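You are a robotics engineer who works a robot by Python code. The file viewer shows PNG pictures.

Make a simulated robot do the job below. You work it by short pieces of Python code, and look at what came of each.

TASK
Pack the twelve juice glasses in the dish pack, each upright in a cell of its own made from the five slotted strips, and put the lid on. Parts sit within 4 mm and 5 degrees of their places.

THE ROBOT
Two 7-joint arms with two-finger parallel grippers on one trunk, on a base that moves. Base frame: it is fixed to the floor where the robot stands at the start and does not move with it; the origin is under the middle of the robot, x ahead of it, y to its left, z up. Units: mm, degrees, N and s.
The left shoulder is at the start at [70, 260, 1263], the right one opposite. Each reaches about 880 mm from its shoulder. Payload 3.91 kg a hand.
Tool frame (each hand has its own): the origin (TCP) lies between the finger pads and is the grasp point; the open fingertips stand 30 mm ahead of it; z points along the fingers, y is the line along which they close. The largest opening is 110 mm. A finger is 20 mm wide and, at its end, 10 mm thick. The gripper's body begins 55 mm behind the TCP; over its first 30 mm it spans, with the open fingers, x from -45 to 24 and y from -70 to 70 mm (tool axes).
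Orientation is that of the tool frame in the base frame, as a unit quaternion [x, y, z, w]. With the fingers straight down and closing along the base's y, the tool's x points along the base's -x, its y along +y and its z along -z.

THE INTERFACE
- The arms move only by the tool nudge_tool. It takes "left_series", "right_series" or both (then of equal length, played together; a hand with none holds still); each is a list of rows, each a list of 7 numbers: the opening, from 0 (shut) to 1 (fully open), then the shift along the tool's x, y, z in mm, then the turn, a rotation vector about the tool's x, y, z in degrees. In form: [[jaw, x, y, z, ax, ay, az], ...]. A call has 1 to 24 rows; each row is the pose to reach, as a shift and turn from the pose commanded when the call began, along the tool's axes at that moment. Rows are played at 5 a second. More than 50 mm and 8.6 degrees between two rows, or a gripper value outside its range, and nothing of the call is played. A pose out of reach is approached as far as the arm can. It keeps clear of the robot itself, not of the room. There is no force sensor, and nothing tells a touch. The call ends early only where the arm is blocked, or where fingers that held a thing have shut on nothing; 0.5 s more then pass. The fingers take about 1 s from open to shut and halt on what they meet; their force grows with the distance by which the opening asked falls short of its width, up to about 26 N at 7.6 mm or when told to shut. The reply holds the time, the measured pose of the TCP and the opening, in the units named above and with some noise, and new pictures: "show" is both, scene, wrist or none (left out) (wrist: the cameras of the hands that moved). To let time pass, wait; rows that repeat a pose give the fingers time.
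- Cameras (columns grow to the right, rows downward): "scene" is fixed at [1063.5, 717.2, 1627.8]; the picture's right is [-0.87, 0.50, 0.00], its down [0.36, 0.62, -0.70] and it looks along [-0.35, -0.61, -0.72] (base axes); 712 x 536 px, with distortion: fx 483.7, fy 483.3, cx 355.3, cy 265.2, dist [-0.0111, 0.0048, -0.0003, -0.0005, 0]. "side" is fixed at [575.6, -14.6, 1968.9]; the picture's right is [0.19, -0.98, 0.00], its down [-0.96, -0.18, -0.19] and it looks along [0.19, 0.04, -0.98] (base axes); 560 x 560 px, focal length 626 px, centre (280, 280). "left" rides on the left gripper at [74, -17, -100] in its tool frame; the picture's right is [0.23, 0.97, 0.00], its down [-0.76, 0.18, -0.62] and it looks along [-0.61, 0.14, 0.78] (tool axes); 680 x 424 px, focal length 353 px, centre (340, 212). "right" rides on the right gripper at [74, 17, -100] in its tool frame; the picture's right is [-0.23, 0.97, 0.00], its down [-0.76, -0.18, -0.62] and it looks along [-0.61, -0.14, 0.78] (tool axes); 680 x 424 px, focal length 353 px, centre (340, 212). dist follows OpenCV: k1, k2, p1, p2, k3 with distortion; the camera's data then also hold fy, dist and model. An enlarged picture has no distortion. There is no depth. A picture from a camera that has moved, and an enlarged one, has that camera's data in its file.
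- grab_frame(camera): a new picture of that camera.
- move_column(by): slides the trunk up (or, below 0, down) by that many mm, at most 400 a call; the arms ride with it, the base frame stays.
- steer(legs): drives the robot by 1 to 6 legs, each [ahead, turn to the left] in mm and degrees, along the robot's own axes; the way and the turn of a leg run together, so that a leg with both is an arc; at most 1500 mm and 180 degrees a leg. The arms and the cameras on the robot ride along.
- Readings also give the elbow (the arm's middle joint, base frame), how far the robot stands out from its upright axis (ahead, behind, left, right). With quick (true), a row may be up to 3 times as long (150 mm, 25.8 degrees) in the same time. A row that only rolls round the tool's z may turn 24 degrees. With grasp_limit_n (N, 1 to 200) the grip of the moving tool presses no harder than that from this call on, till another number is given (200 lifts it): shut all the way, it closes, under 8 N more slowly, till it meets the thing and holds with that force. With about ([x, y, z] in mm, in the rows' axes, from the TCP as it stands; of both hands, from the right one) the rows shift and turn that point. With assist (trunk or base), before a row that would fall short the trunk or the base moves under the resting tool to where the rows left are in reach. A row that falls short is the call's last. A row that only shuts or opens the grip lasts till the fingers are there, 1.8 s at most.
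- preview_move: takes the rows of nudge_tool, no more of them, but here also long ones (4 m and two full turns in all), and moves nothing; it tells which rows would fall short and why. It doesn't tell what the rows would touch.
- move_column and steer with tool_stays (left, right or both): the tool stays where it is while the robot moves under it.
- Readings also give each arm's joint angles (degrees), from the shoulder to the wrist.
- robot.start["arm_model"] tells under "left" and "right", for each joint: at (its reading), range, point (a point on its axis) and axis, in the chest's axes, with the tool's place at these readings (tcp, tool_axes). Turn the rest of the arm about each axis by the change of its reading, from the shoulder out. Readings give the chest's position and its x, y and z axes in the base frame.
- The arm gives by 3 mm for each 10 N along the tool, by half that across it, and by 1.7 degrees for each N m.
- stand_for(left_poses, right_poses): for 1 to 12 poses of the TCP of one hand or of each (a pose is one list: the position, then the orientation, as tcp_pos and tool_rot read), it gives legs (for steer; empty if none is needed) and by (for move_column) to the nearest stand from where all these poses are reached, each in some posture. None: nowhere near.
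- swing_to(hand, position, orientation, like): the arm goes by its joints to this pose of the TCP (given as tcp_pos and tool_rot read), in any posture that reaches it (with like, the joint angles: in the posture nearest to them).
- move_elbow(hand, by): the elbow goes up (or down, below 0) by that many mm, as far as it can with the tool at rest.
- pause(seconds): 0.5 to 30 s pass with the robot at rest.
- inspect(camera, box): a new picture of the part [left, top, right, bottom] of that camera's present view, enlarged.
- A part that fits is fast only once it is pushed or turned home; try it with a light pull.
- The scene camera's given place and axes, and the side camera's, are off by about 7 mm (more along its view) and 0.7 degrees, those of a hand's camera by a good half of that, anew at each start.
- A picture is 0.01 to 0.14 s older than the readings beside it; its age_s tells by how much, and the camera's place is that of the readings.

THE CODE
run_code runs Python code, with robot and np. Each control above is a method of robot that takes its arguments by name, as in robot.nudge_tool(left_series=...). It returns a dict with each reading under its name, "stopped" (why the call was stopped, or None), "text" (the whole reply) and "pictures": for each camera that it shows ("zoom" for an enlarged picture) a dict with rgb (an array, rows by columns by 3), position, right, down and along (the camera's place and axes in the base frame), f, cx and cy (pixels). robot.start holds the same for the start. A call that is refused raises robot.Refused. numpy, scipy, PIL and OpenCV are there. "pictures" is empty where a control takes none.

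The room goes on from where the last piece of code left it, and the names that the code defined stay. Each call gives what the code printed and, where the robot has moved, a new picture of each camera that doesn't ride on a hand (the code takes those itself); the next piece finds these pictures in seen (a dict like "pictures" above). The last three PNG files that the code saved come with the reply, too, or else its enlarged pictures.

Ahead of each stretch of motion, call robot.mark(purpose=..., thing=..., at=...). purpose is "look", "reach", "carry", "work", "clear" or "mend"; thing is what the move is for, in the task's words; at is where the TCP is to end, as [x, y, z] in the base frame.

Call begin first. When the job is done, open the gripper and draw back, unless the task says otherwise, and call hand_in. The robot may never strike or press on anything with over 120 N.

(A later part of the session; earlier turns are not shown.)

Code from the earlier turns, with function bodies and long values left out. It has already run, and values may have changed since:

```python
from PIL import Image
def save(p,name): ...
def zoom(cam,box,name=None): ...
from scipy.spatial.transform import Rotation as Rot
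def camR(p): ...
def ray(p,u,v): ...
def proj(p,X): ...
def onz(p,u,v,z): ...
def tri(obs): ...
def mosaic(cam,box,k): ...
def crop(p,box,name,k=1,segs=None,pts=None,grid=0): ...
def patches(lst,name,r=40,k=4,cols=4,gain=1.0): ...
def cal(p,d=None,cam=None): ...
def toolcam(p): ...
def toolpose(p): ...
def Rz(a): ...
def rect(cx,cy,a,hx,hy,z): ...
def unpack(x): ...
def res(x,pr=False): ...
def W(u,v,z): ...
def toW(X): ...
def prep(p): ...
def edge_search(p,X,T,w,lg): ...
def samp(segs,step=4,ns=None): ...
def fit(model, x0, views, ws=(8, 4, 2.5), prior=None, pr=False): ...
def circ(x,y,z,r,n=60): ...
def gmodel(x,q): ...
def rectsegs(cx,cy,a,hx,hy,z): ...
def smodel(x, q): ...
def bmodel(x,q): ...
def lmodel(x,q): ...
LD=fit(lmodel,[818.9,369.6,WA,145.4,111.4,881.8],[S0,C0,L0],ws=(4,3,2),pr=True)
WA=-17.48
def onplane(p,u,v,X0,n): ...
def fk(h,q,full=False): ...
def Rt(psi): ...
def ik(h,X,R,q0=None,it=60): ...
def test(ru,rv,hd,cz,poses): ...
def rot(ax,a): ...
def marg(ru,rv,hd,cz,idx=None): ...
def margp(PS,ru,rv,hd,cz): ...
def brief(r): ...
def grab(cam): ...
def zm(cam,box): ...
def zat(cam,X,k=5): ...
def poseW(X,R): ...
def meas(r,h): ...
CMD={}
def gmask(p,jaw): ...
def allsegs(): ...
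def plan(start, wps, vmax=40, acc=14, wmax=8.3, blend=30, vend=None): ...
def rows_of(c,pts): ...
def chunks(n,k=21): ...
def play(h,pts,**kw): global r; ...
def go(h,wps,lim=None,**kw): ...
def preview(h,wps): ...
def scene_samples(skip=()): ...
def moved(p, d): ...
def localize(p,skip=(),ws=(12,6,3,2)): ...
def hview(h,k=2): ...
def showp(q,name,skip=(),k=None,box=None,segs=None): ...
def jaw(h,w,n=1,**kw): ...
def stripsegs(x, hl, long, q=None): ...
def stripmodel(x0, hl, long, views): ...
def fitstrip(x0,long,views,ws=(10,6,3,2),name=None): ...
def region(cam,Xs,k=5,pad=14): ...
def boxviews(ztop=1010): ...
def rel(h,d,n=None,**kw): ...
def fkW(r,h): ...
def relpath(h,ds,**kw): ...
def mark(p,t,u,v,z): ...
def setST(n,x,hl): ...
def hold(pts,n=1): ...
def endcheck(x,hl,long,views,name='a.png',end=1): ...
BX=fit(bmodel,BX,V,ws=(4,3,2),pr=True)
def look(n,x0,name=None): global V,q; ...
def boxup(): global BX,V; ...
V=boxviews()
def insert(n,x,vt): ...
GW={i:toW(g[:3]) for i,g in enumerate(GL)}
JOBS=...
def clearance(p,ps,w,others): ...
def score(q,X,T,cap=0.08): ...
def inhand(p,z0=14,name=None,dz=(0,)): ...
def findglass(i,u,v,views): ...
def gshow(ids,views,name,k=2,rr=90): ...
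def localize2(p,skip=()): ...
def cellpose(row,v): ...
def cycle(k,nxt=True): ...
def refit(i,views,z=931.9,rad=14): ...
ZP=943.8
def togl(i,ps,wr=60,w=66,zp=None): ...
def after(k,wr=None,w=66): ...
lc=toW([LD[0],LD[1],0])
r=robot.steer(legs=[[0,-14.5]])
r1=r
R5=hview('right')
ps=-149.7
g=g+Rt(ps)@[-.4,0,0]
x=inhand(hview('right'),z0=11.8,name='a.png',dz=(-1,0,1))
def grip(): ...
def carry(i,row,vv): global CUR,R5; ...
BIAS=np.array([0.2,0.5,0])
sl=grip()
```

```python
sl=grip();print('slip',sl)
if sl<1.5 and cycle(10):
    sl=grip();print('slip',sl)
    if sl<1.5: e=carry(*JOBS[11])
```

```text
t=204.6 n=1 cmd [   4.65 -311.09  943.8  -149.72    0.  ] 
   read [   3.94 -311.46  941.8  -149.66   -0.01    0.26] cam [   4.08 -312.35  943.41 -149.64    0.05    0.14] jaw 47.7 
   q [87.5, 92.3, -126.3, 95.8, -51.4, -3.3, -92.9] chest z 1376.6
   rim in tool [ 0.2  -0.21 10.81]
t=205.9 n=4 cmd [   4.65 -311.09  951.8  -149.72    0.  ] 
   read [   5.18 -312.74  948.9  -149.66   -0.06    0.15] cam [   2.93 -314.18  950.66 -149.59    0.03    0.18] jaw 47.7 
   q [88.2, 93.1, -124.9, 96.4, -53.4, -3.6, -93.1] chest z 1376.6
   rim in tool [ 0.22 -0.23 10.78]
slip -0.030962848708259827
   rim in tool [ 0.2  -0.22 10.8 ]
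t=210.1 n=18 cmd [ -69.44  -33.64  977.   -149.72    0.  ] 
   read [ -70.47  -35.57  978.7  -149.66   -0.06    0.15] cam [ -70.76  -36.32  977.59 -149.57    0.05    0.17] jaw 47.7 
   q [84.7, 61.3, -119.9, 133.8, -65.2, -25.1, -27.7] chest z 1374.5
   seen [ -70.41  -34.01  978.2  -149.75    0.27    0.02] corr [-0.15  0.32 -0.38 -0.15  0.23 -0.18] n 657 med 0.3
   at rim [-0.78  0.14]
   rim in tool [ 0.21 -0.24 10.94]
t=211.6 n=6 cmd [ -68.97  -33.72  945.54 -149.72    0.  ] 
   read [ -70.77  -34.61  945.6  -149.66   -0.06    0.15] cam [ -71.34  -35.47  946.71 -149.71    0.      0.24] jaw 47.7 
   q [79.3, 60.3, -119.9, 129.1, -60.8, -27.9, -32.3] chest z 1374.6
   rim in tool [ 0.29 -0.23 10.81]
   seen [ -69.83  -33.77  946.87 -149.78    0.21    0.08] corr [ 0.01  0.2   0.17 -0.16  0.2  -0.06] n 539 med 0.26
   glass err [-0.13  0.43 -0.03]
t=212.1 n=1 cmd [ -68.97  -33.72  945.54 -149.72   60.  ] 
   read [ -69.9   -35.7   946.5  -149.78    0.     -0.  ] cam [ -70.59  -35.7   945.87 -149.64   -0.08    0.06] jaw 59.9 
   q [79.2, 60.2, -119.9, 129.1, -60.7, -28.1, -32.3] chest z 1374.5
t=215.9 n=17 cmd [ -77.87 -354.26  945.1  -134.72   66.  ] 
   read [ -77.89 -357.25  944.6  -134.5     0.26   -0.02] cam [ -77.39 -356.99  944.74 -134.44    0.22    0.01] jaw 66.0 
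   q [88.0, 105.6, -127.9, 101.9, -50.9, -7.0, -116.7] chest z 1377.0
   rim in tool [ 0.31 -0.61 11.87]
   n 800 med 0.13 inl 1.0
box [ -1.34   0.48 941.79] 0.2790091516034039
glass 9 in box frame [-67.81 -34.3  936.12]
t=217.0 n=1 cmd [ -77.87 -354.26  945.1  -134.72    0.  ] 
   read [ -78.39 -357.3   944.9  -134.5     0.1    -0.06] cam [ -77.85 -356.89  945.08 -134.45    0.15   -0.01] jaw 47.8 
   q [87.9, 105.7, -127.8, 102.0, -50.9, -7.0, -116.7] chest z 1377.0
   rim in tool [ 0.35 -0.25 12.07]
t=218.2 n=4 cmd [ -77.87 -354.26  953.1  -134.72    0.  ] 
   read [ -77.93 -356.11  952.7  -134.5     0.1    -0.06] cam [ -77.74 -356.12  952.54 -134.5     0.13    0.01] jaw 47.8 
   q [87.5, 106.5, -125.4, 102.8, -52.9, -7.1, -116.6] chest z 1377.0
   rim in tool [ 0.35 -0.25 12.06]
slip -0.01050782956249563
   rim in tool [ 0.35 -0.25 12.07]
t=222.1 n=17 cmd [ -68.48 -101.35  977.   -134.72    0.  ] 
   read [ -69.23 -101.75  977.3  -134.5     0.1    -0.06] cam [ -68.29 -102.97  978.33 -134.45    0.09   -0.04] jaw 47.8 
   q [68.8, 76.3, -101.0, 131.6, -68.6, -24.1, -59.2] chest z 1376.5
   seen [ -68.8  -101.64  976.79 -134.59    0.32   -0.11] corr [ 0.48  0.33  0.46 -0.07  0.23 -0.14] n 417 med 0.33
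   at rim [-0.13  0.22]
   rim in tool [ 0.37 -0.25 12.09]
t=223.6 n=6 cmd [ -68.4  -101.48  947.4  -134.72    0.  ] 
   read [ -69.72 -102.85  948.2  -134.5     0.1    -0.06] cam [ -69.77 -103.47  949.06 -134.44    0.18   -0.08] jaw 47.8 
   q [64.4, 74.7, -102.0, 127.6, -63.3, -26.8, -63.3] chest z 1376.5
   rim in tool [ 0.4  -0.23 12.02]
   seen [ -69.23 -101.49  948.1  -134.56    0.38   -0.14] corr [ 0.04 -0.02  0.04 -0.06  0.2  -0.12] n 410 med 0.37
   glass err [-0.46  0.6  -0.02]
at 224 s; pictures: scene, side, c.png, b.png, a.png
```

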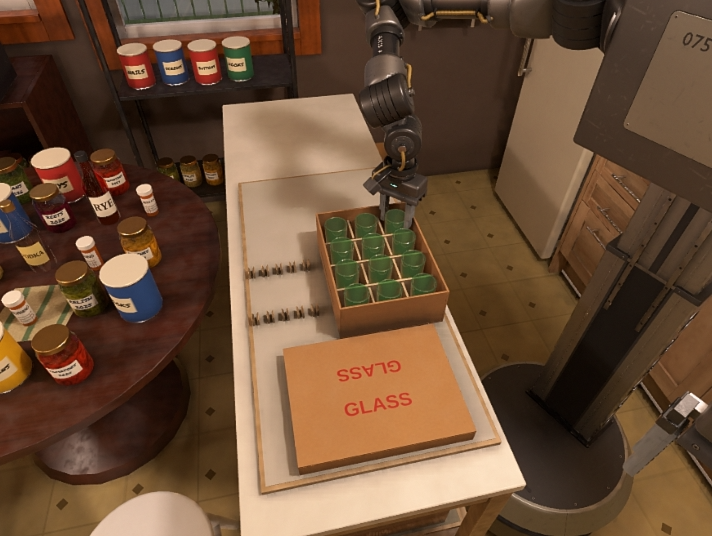

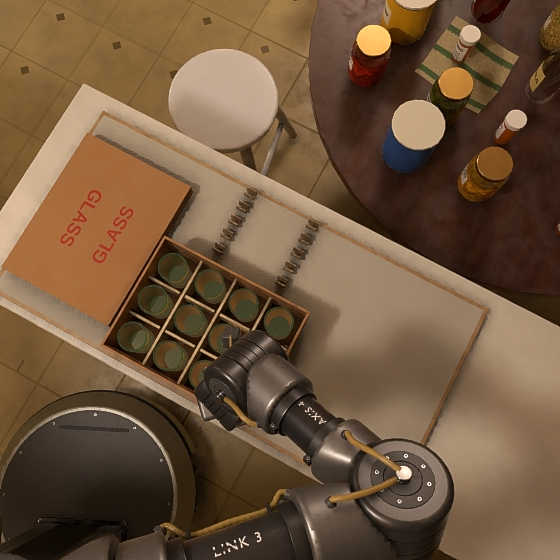

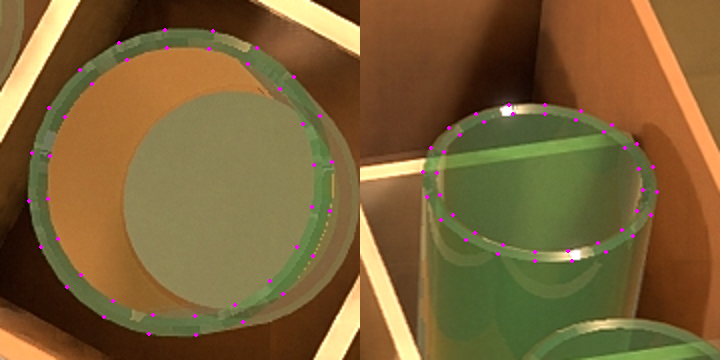

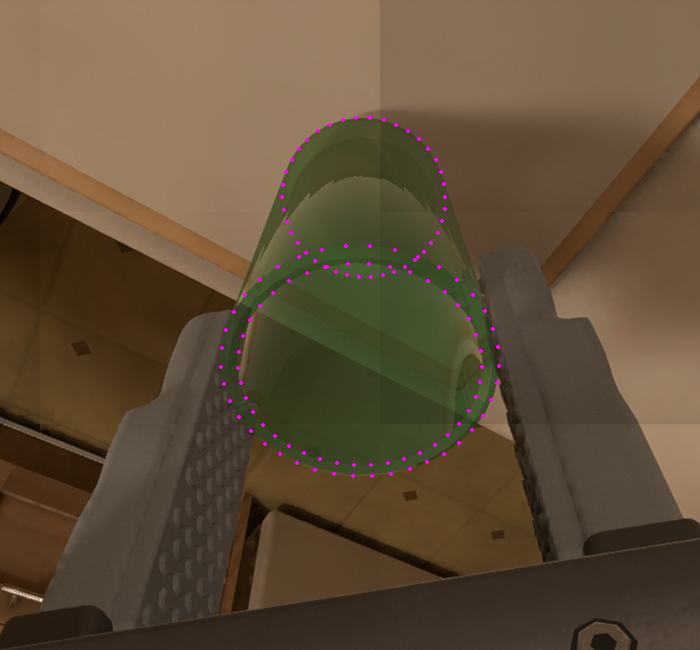

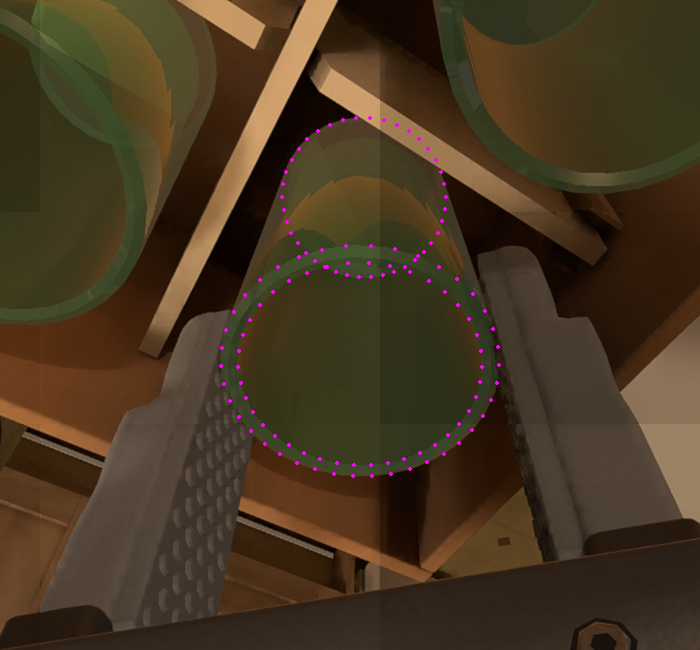

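```python
pl=[poseW(*meas(r,'left')),poseW(*meas(r1,'left')),poseW(*toolpose(grab('left'))),fkW(r,'left')];print(np.array(pl))
CMD['left']=np.r_[np.mean(pl,0)[:4],110]
WJ=60
def lidhands(cu,cv,yaw,z,gap):
    # gap>0: hands stand off outward along the corner's bisector
    out={}
    for h,sg,ps in(('right',1,-225),('left',-1,-45)):
        o=np.array([1,-1,0])*sg/np.sqrt(2);p=np.array([145.6,-111.55,0])*sg+o*(gap-(WJ/2-10))
        p=Rz(yaw)@p+[cu,cv,z];out[h]=np.r_[p,ps+yaw,WJ]
    return out
def resamp(start,pts,n):
    P=np.vstack([start,pts]);t=np.linspace(0,len(pts),n+1)[1:];return np.array([np.interp(t,np.arange(len(P)),P[:,j]) for j in range(5)]).T
def play2(PT):
    global r
    n=len(PT['left'])
    for a,b in chunks(n,24):
        r=robot.nudge_tool(show='wrist',**{h+'_series':rows_of(CMD[h],PT[h][a:b]) for h in PT})
        for h in PT: CMD[h]=np.array(PT[h][b-1],float)
        if r['stopped'] or 'short' in r['text']: print(r['text']);raise RuntimeError('stopped')
    for h in PT: print(h,f"t={r['time']} n={n} cmd",CMD[h],'\n   read',poseW(*meas(r,h)),'fk',fkW(r,h),'jaw',r[h+'_gripper_width'],'\n   q',r[h+'_joint angles'])
def go2(WP,**kw):
    PT={h:plan(CMD[h],WP[h],**kw) for h in WP};n=max(len(p) for p in PT.values());play2({h:resamp(CMD[h],PT[h],n) for h in PT})
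def preview2(seq): print(robot.preview_move(**{h+'_series':rows_of(CMD[h],[s_[h] for s_ in seq]) for h in('left','right')})['text'])
ly=LD[2]-WA
H1=lidhands(lc[0],lc[1],ly,1000,9);H2=lidhands(lc[0],lc[1],ly,925,9);print(H2)
preview2([H1,H2,lidhands(lc[0],lc[1],ly,887,9),lidhands(lc[0],lc[1],ly,887,-5),lidhands(lc[0],lc[1],ly,1005,-5)])
```

```text
[[ -87.81  639.08 1265.7    25.05    0.11   -0.04]
 [ -87.51  638.44 1264.3    25.05    0.11   -0.04]
 [ -87.21  637.72 1265.45   25.02   -0.     -0.06]
 [ -87.01  637.7  1265.61   25.12   -0.07   -0.02]]
{'right': array([ 207.53,  170.18,  925.  , -225.08,   60.  ]), 'left': array([-67.84, 378.1 , 925.  , -45.08,  60.  ])}
every row is in reach
at 224 s; pictures: scene, side
```

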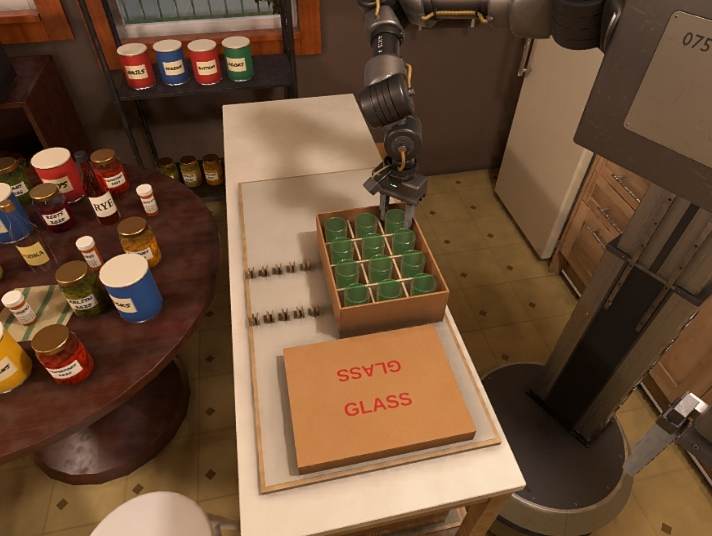

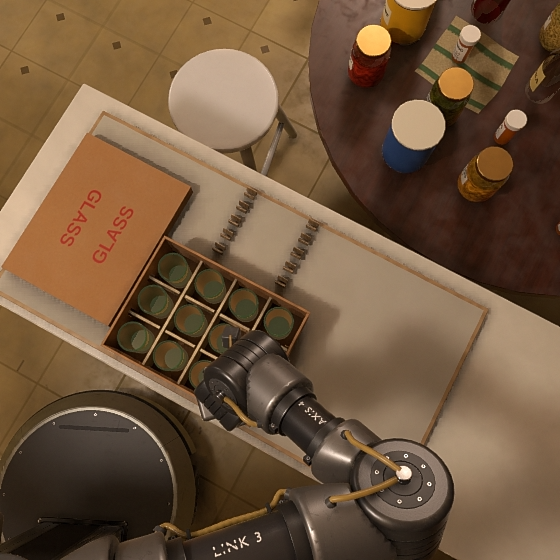

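```python
c=CMD['right'].copy();mark('clear','juice glass',c[0],c[1],1004);jaw('right',55)
mark('reach','lid',*lidhands(lc[0],lc[1],ly,887,0)['right'][:3])
go2({'right':[(c[0],c[1],976,c[3],55,10),(c[0],c[1],1004,c[3],55),H1['right'],(*H2['right'],20)],'left':[H1['left'],(*H2['left'],20)]},blend=22)
HV={h:localize2(hview(h)) for h in('left','right')}
showp(HV['left'][0],'a.png');showp(HV['right'][0],'b.png')
boxup()
for i,row,vv in JOBS: findglass(i,*cellpose(row,vv)[:2],V)
showp(V[0],'c.png',k=1)
```

```text
t=224.2 n=1 cmd [ -68.4  -101.48  947.4  -134.72   55.  ] 
   read [ -69.72 -102.85  947.   -134.5     0.26   -0.02] cam [ -69.37 -104.01  947.63 -134.33    0.22    0.02] jaw 55.1 
   q [64.2, 74.7, -102.0, 127.4, -63.0, -26.8, -63.5] chest z 1376.5
right t=228.5 n=19 cmd [ 207.53  170.18  925.   -225.08   60.  ] 
   read [207.81 170.75 924.   134.96   0.14  -0.08] fk [208.23 169.52 924.23 134.86   0.04  -0.  ] jaw 60.9 
   q [77.3, 14.2, -114.3, 35.0, -63.5, 14.3, 7.1]
left t=228.5 n=19 cmd [-67.84 378.1  925.   -45.08  60.  ] 
   read [-68.67 379.54 924.3  -44.94   0.11   0.03] fk [-68.37 378.42 924.86 -44.91   0.02  -0.06] jaw 59.8 
   q [85.8, -6.7, -127.5, 78.7, -52.8, 2.7, 107.7]
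   seen [-69.07 379.38 922.59 -44.98   0.15   0.03] corr [ 0.33 -0.09  0.14  0.11  0.06  0.  ] n 31 med 0.16
   seen [207.66 169.52 925.02 134.77   0.04  -0.1 ] corr [-0.05 -0.25 -0.09 -0.02  0.03 -0.15] n 32 med 0.07
   n 724 med 0.16 inl 0.93
box [ -1.51   0.41 941.71] 0.2509377686315055
glass 0 in box frame [ 65.38 101.9  936.51]
glass 1 in box frame [ 69.89  33.   936.19]
glass 2 in box frame [  1.65 103.86 936.42]
glass 3 in box frame [  1.2   33.4  936.24]
glass 4 in box frame [ 67.55 -33.82 936.09]
glass 5 in box frame [  0.07 -32.91 936.13]
glass 10 in box frame [  67.6  -100.73  936.07]
glass 6 in box frame [   0.01 -101.27  936.04]
glass 8 in box frame [-67.41  33.98 936.21]
glass 7 in box frame [-68.08 101.89 936.03]
glass 9 in box frame [-67.84 -34.2  936.12]
glass 11 in box frame [ -68.65 -100.9   936.03]
at 229 s; pictures: scene, side, a.png, b.png, c.png
```

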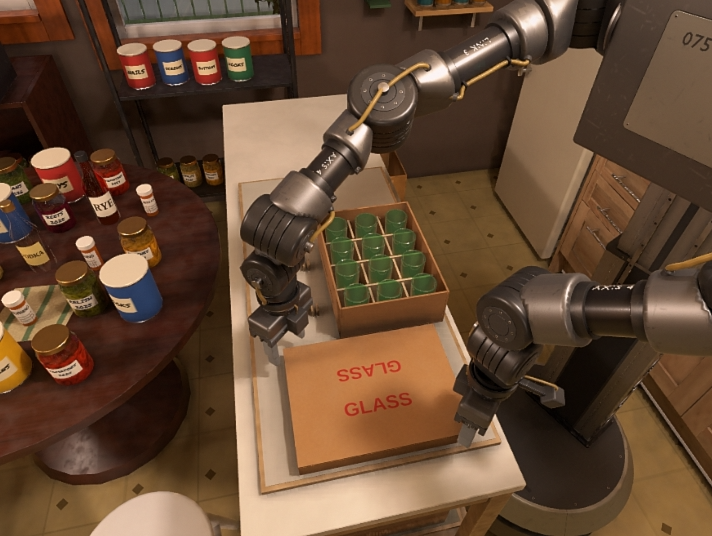

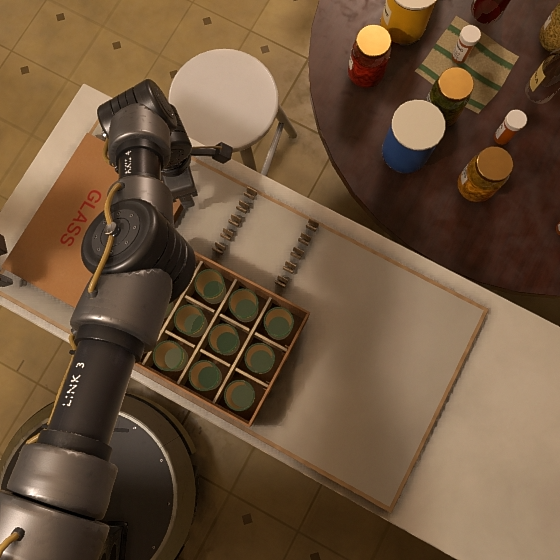

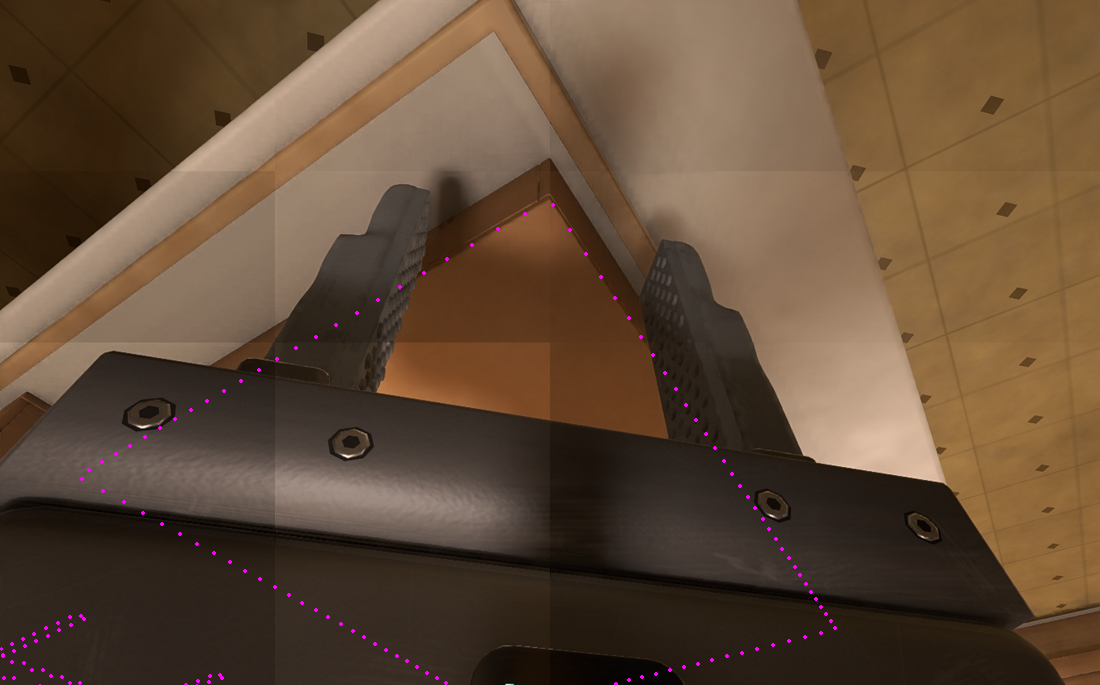

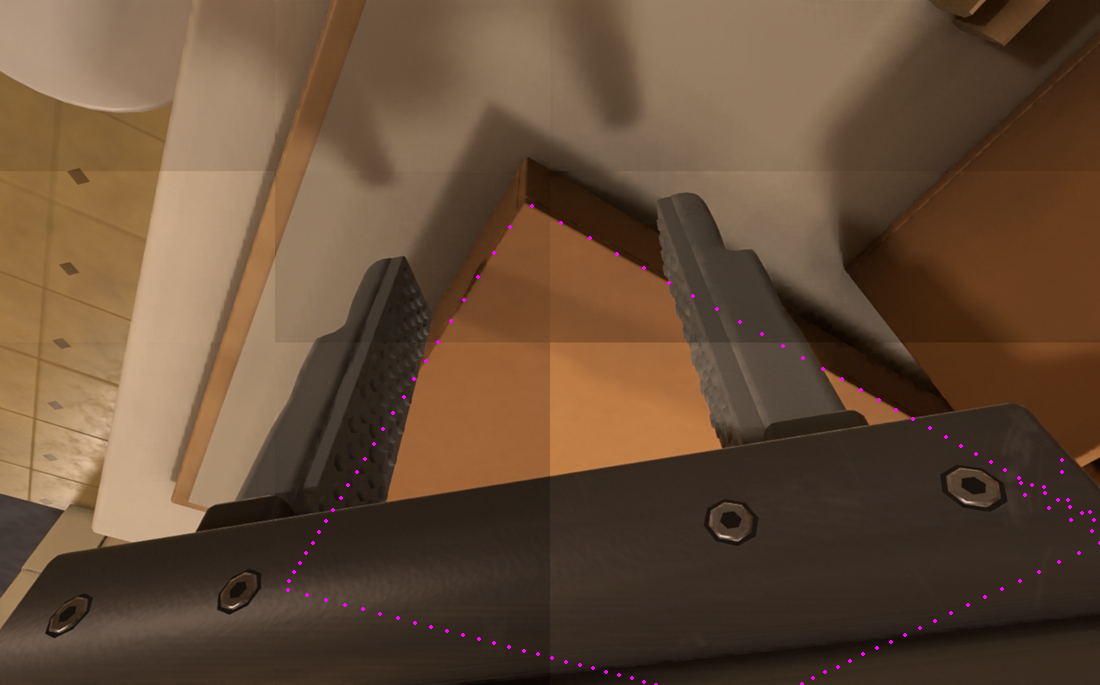

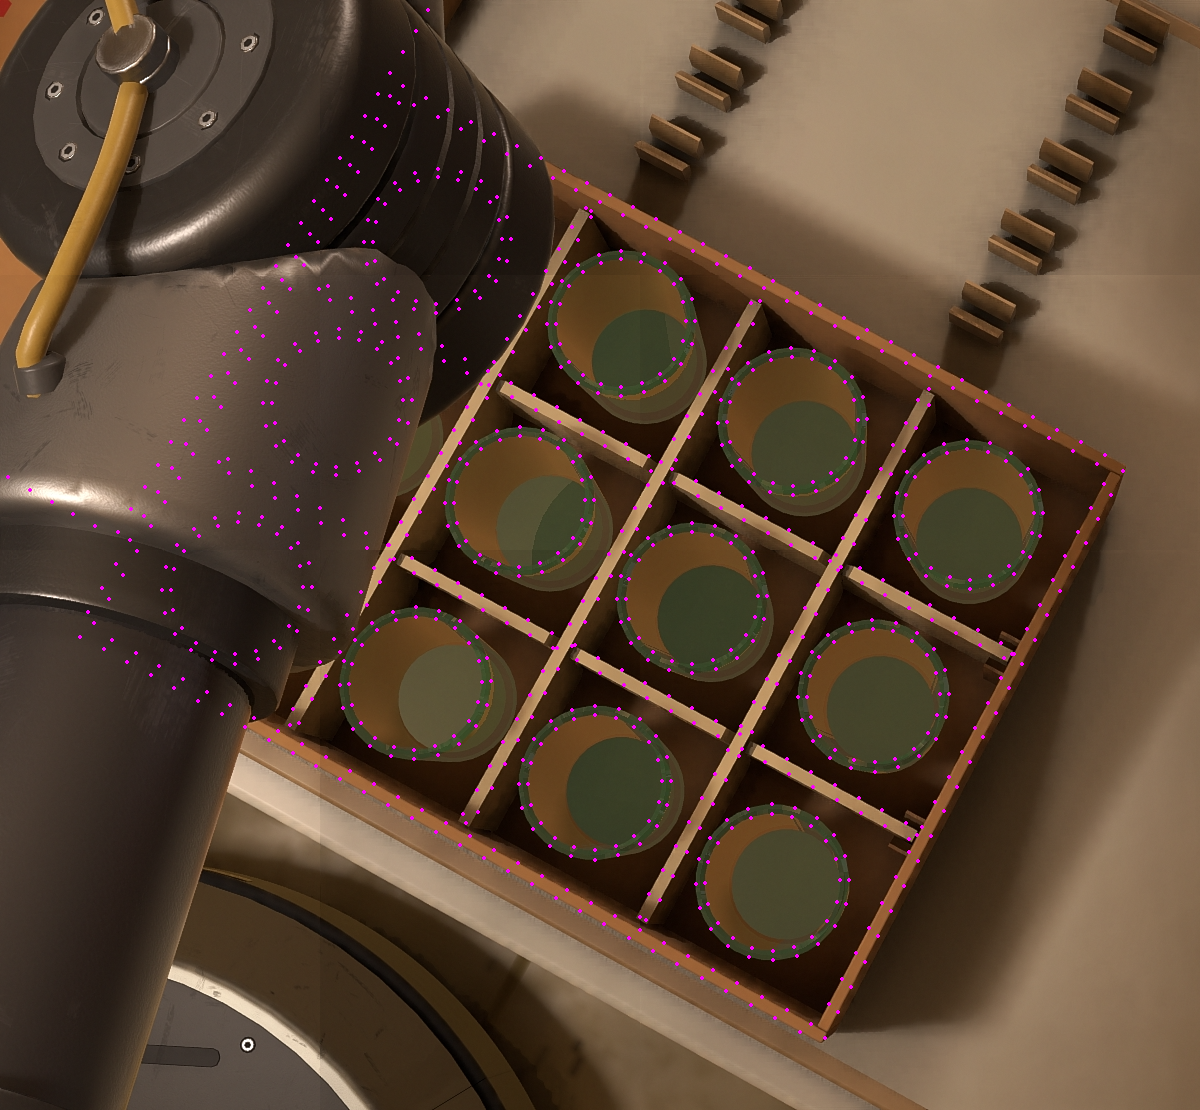

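```python
BX[:2]=W(-1.34,0.48,0)[:2];BX[2]=WA+0.279;BX[5]=941.8
CMD['left'][:4]=[-68.7,379.1,924.0,-44.97];CMD['right'][:4]=[207.8,169.9,924.6,-225.12]
def lidplay(seq):
    Hs=[lidhands(*s_) for s_ in seq];play2({h:np.array([H[h] for H in Hs]) for h in('left','right')})
lidplay([(lc[0],lc[1],ly,z,g) for z,g in[(920,9),(911,9),(900,8),(891,6),(887,3),(887,.5),(887,-1.5),(887,-3.5),(887,-5),(887,-5.5)]])
def lidfit(x0,views,ws=(10,6,3,2),name=None):
    sg=rectsegs(0,0,0,145.65,111.58,0);X0,T0,_=samp(sg,step=3)
    def md(x,q):
        R=Rz(WA)@Rot.from_rotvec(np.radians([x[4],x[5],0])).as_matrix()@Rz(x[3]);return X0@R.T+W(*x[:3]),T0@R.T
    x=fit(md,x0,views,ws=ws,prior=[5,5,5,1,1,1],pr=True);print('   lid',x)
    if name:
        for i,p in enumerate(views[:2]): H,Wd=p['rgb'].shape[:2];crop(cal(p),[0,0,Wd,H],name+f'{i}.png',.7,pts=md(x,None)[0][::3])
    return x
def lidviews(u,v,z,yaw):
    Xs=[W(*(Rz(yaw)@[a,b,0]+[u,v,z-c])) for a in(-146,146) for b in(-112,112) for c in(0,45)];return [region('side',Xs),region('scene',Xs)]
def twohands(name):
    out=Image.new('RGB',(1120,480));P={}
    for i,h in enumerate(('left','right')): P[h]=hview(h);out.paste(crop(P[h],[380,80,940,560],None),(560*i,0))
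    out.save(name);return P
HA=twohands('a.png')
mark('carry','lid',-97,-131,951)
lidplay([(lc[0],lc[1],ly,z,-5.5) for z in(888,890.5,894,897)])
HB=twohands('b.png')
LV=lidviews(lc[0],lc[1],892,ly);xl=lidfit([lc[0],lc[1],890.5,ly,0,0],LV);save(LV[1],'c.png')
```

```text
left t=231.2 n=10 cmd [-57.6  367.83 887.   -45.08  60.  ] 
   read [-60.61 371.6  887.3  -45.45   0.39   0.33] fk [-61.43 370.02 888.06 -45.4    0.44   0.26] jaw 61.1 
   q [78.4, -8.4, -123.8, 68.4, -56.6, 0.6, 99.9]
right t=231.2 n=10 cmd [ 197.29  180.45  887.   -225.08   60.  ] 
   read [199.99 175.62 889.   133.88  -0.67  -0.17] fk [199.62 175.42 889.7  134.07  -0.64  -0.04] jaw 61.7 
   q [73.4, 11.3, -115.3, 29.7, -60.4, 14.6, 7.2]
left t=232.4 n=4 cmd [-57.6  367.83 897.   -45.08  60.  ] 
   read [-59.47 369.96 894.8  -45.55   0.5    0.36] fk [-60.76 369.39 896.65 -45.44   0.46   0.45] jaw 61.3 
   q [79.3, -8.2, -123.0, 69.6, -57.6, 0.5, 100.5]
right t=232.4 n=4 cmd [ 197.29  180.45  897.   -225.08   60.  ] 
   read [201.08 175.13 898.3  134.14  -0.81  -0.09] fk [199.59 174.62 898.84 134.11  -0.76  -0.16] jaw 61.7 
   q [74.6, 13.1, -113.6, 33.7, -61.5, 12.2, 8.1]
   n 592 med 0.19 inl 0.86
   lid [ 69.31 273.23 892.02   0.05  -0.07  -0.66]
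at 232 s; pictures: scene, side, a.png, b.png, c.png
```

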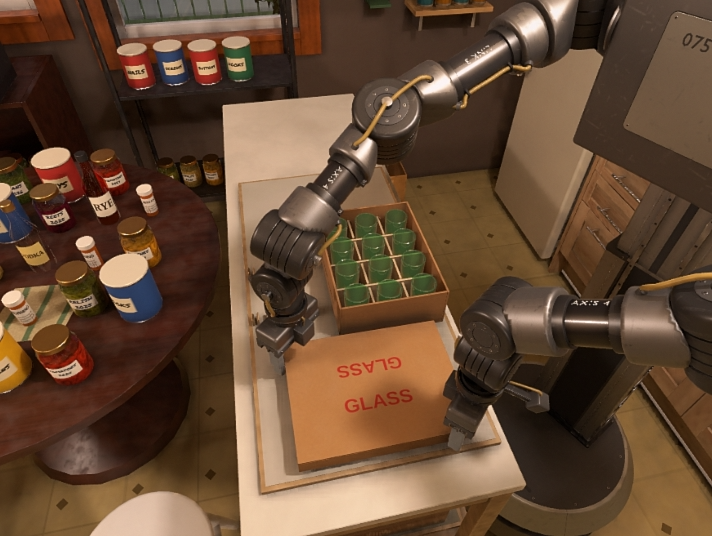

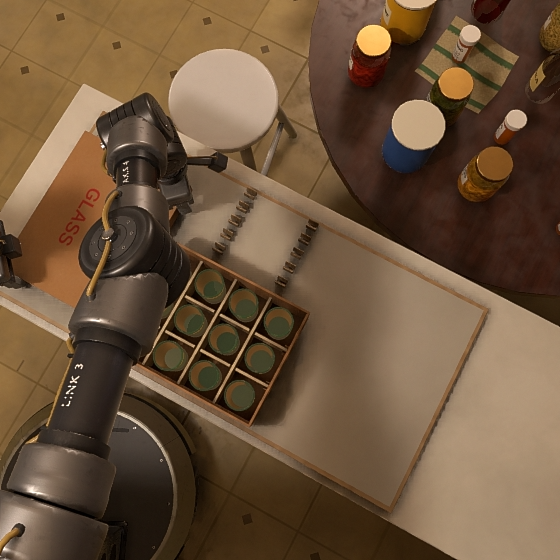

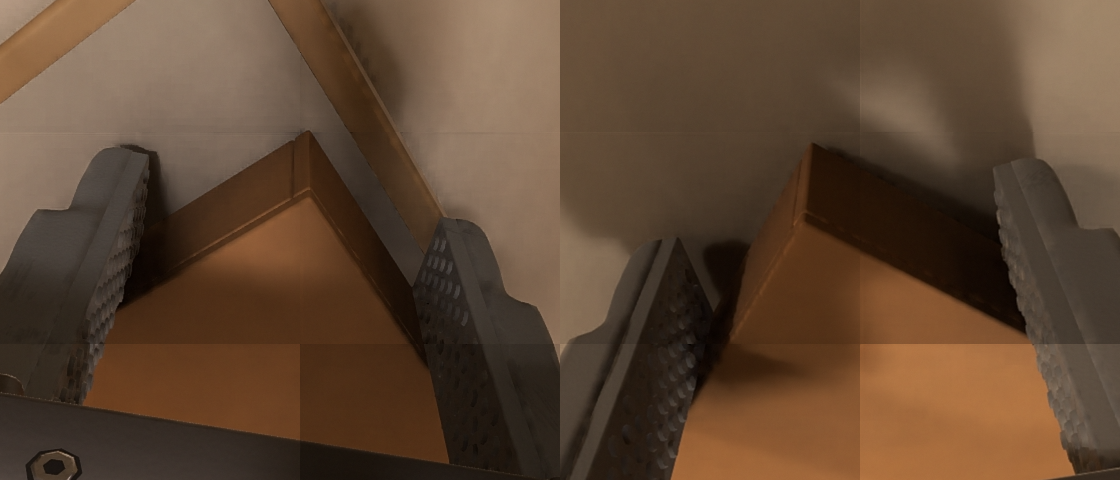

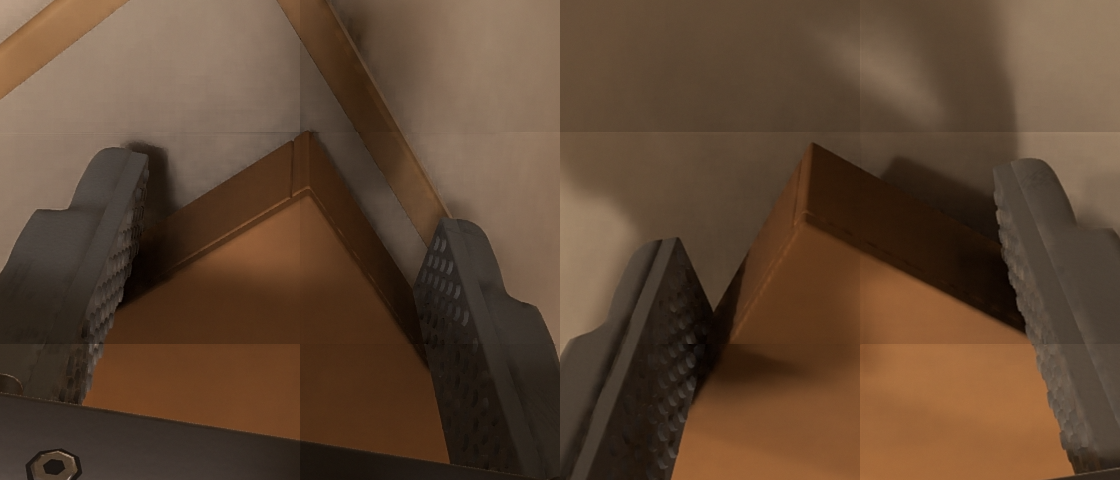

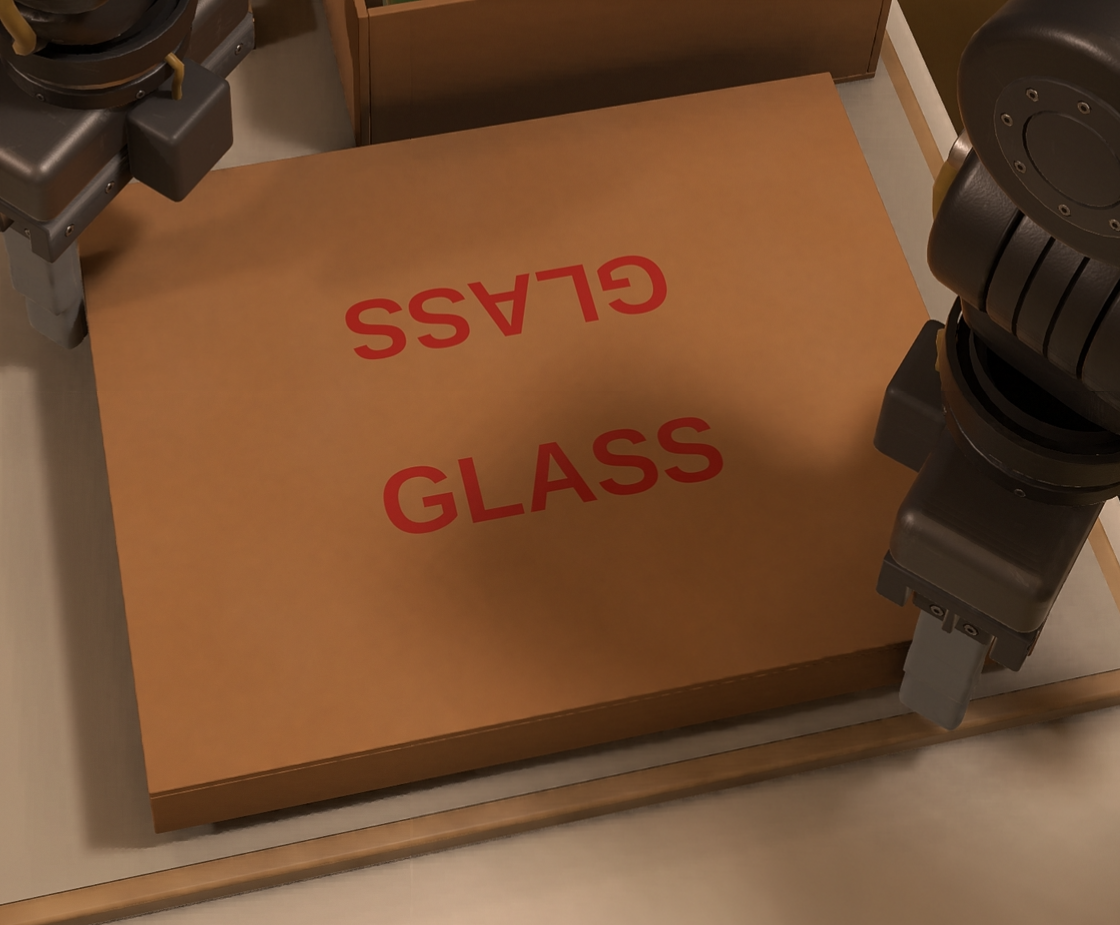

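```python
def sm(n): t=np.arange(1,n+1)/n; return t*t*(3-2*t)
lidplay([(lc[0],lc[1],ly,897+108*t,-5.5) for t in sm(11)])
HB=twohands('b.png')
LV=lidviews(lc[0],lc[1],1000,ly);xl=lidfit(xl+[0,0,108,0,0,0],LV,ws=(16,10,6,3,2),name='l')
```

```text
left t=235.0 n=11 cmd [ -57.6   367.83 1005.    -45.08   60.  ] 
   read [ -61.65  368.23 1004.1   -45.71    0.47    0.47] fk [ -60.61  368.08 1004.78  -45.62    0.42    0.39] jaw 61.4 
   q [90.9, -4.7, -115.4, 83.2, -65.3, 4.0, 107.8]
right t=235.0 n=11 cmd [ 197.29  180.45 1005.   -225.08   60.  ] 
   read [ 200.85  174.22 1006.4   134.14   -0.69   -0.06] fk [ 199.84  172.37 1005.42  134.12   -0.59   -0.1 ] jaw 61.7 
   q [85.3, 21.6, -106.7, 53.1, -72.3, 6.8, 14.3]
   n 574 med 0.19 inl 0.88
   lid [ 69.63 271.47 999.47  -0.02   0.09  -0.44]
at 235 s; pictures: scene, side, b.png, l0.png, l1.png
```

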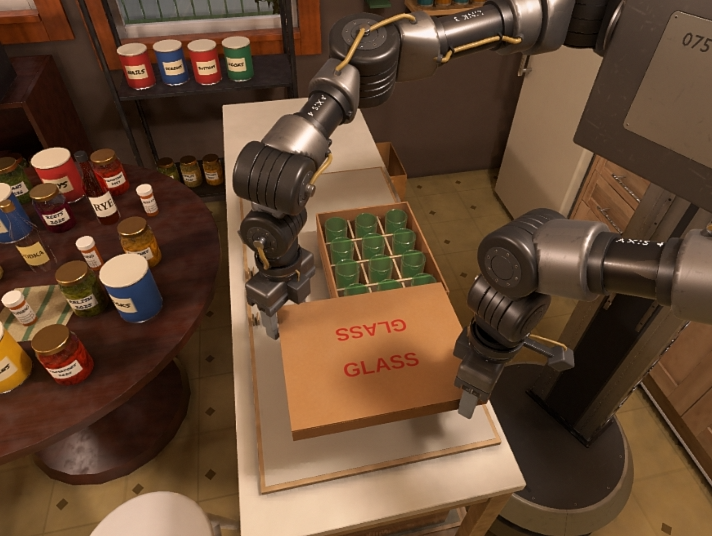

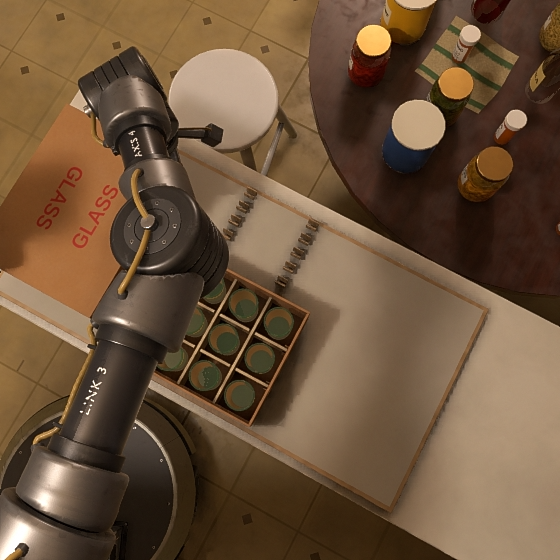

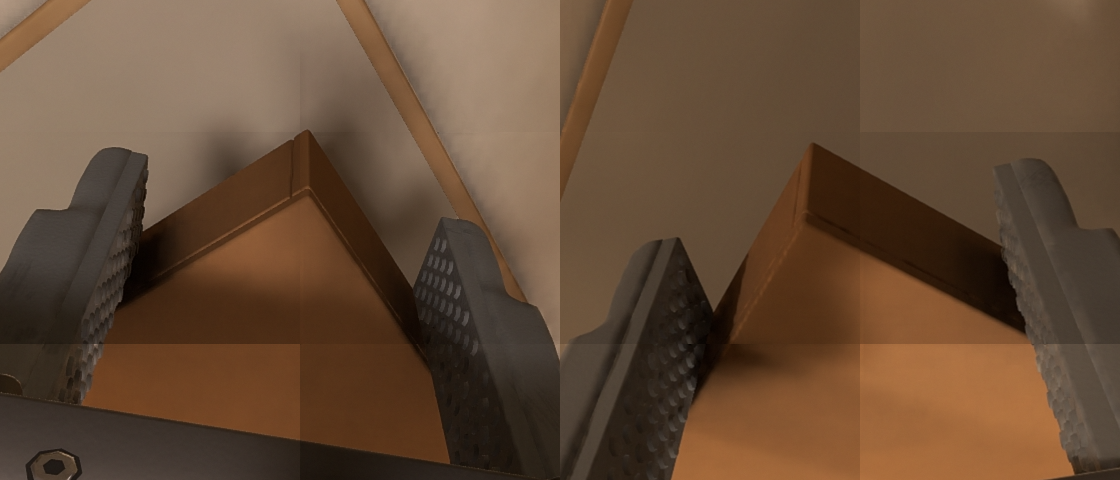

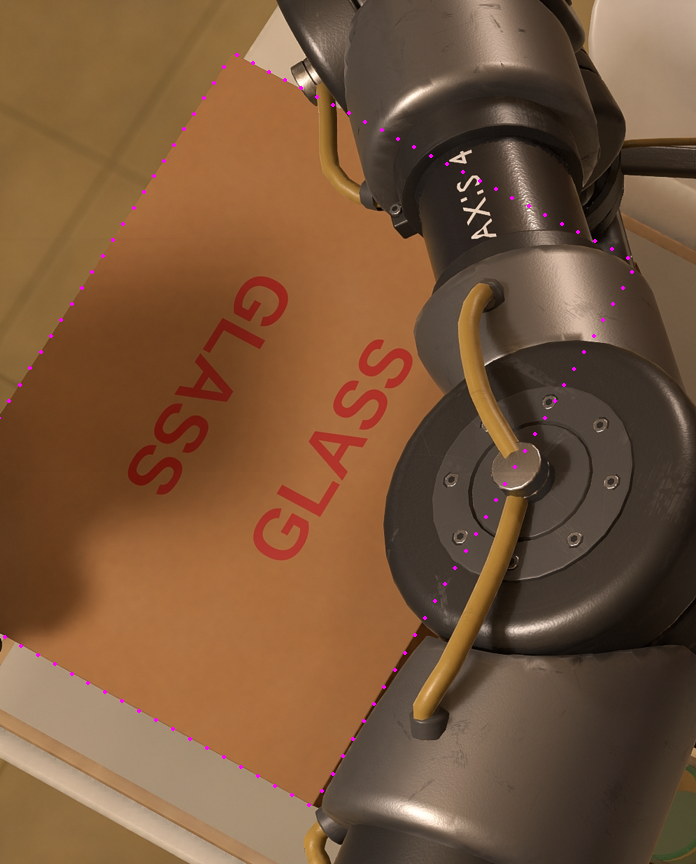

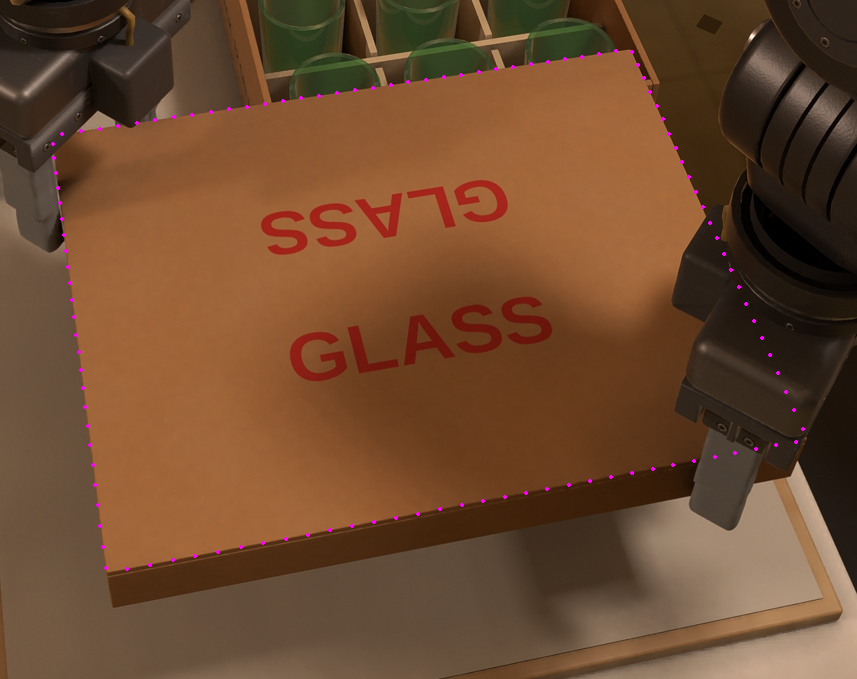

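```python
r0=r;r=robot.steer(legs=[[0,-33]]);brief(r)
dh=r['robot x, y, heading'][2]-r0['robot x, y, heading'][2]
b0=toW([*r0['robot x, y, heading'][:2],0]);b1=toW([*r['robot x, y, heading'][:2],0]);print(dh,b0,b1)
def ride(p): return Rz(dh)@(np.array(p[:3])-b0)+b1
LC=np.r_[ride([lc[0],lc[1],0])[:2],ly+dh,1005,-5.5];H=lidhands(*LC)
for h in H: CMD[h]=H[h].copy()
print(LC,H)
HB=twohands('b.png');p=ride(xl)
LV=lidviews(p[0],p[1],1000,LC[2]);xl=lidfit([*p,xl[3]+dh,-.16,-.4],LV,ws=(16,10,6,3,2),name='l')
LT=np.array([-1.34-(xl[0]-LC[0])*.5,0.48-(xl[1]-LC[1])*.5,-89.72-(xl[3]-LC[2]),990,-5.5])
preview2([lidhands(*(LC+(LT-LC)*t)) for t in sm(20)]+[lidhands(*LT[:3],950,-5.5)])
```

```text
{'stopped': None, 'time': 237.2, 'robot x, y, heading': [236.3, 440.7, -26.0], 'chest position': [235.4, 439.5, 1376.5]}
left W [ -21.83   89.31 1005.2 ] yaw,tv,tu [-79.17   0.12   0.47] jaw 61.4 [90.9, -4.6, -115.3, 83.3, -65.4, 4.0, 107.8]
right W [  88.1  -218.48 1005.3 ] yaw,tv,tu [100.67  -0.49  -0.29] jaw 61.7 [85.3, 21.5, -106.6, 52.9, -72.3, 6.9, 14.2]
-33.4 [-508.04  166.74    0.  ] [-507.09  167.04    0.  ]
[  34.48  -61.41  -33.48 1005.     -5.5 ] {'right': array([  89.3 , -209.78, 1005.  , -258.48,   60.  ]), 'left': array([ -20.34,   86.96, 1005.  ,  -78.48,   60.  ])}
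   n 617 med 0.21 inl 0.89
   lid [ 33.2  -64.18 999.44 -33.58  -0.2   -0.31]
every row is in reach
at 237 s; pictures: scene, side, b.png, l0.png, l1.png
```

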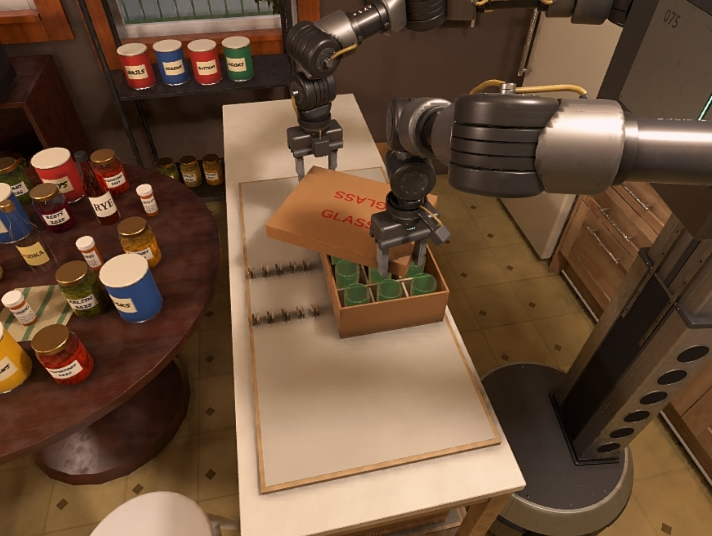

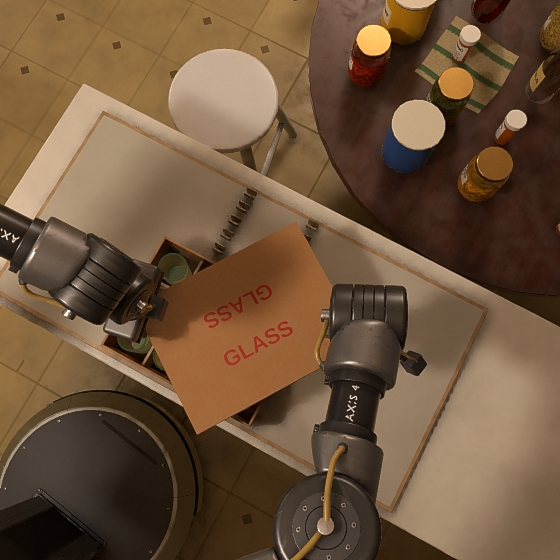

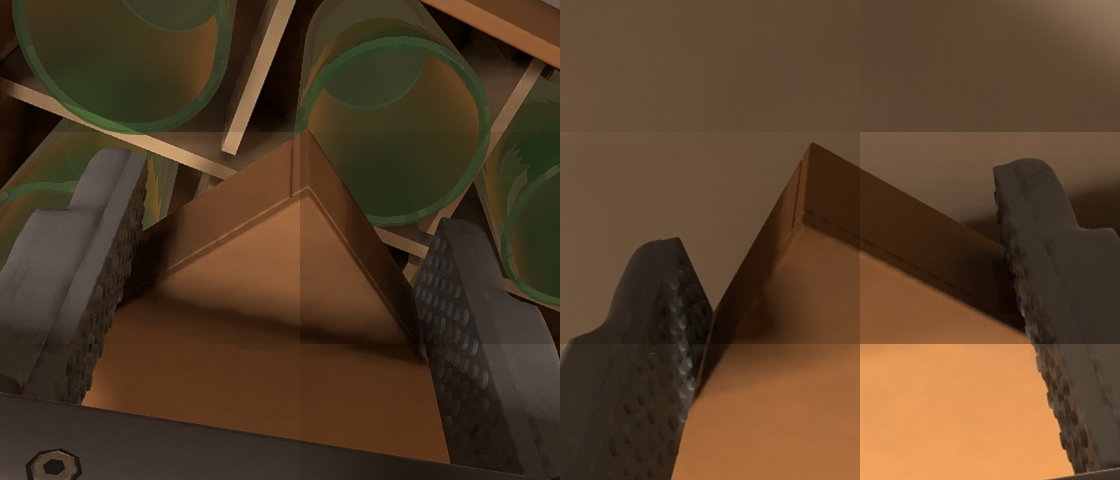

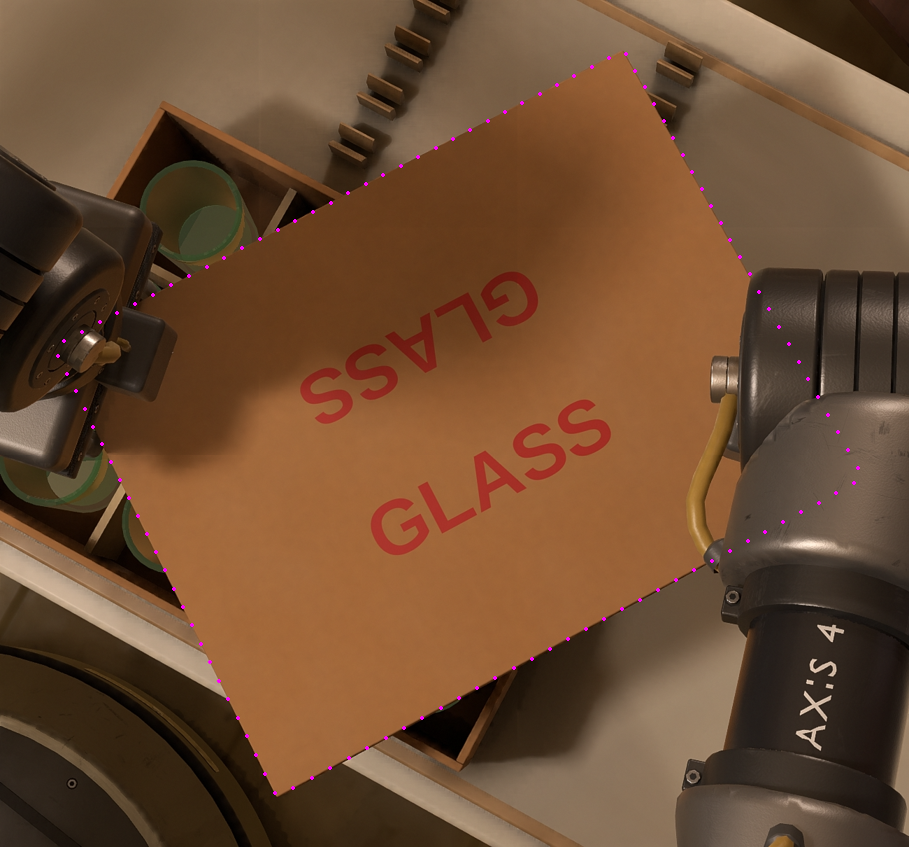

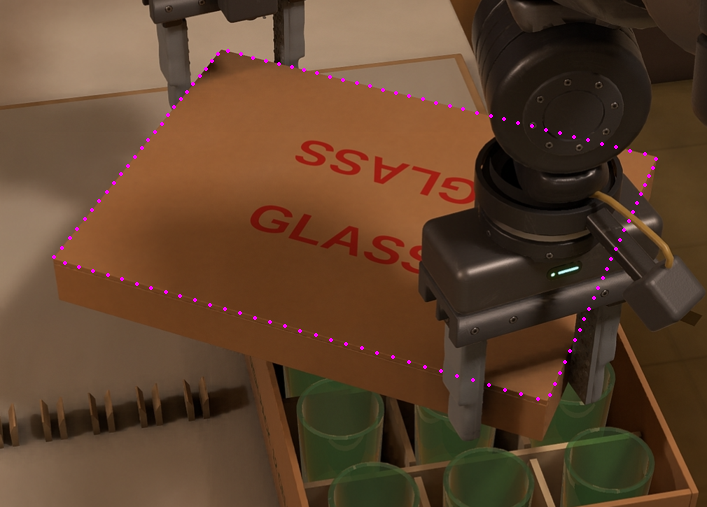

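```python
_lh=lidhands
def lidhands(cu,cv,yaw,z,gap,dz=0):
    H=_lh(cu,cv,yaw,z,gap);H['left'][2]+=dz;H['right'][2]-=dz;return H
LC=np.r_[LC,0];LT=np.r_[LT,0.8];LT[3]=989
lidplay([LC+(LT-LC)*t for t in sm(23)]);LC=LT.copy()
HB=twohands('b.png')
LV=lidviews(-1,0,984,-90);xl=lidfit([-1.3,0.5,983.5,-89.7,0,0],LV,ws=(16,10,6,3,2),name='l')
```

```text
left t=242.1 n=23 cmd [  91.96  130.06  989.8  -134.61   60.  ] 
   read [  94.6   131.74  991.5  -134.64   -0.41    0.65] fk [  93.5   131.31  990.66 -134.73   -0.45    0.64] jaw 61.0 
   q [91.3, -5.1, -127.7, 60.1, -57.2, 18.4, 34.0]
right t=242.1 n=23 cmd [ -93.36 -126.33  988.2  -314.61   60.  ] 
   read [ -98.01 -132.2   988.3    44.89    0.35   -0.08] fk [ -98.69 -132.25  988.11   44.86    0.35   -0.08] jaw 61.5 
   q [84.2, 34.0, -108.1, 110.9, -71.8, -11.7, 112.5]
   n 636 med 0.25 inl 0.89
   lid [ -1.38  -0.61 983.72 -89.36   0.31  -0.42]
at 242 s; pictures: scene, side, b.png, l0.png, l1.png
```

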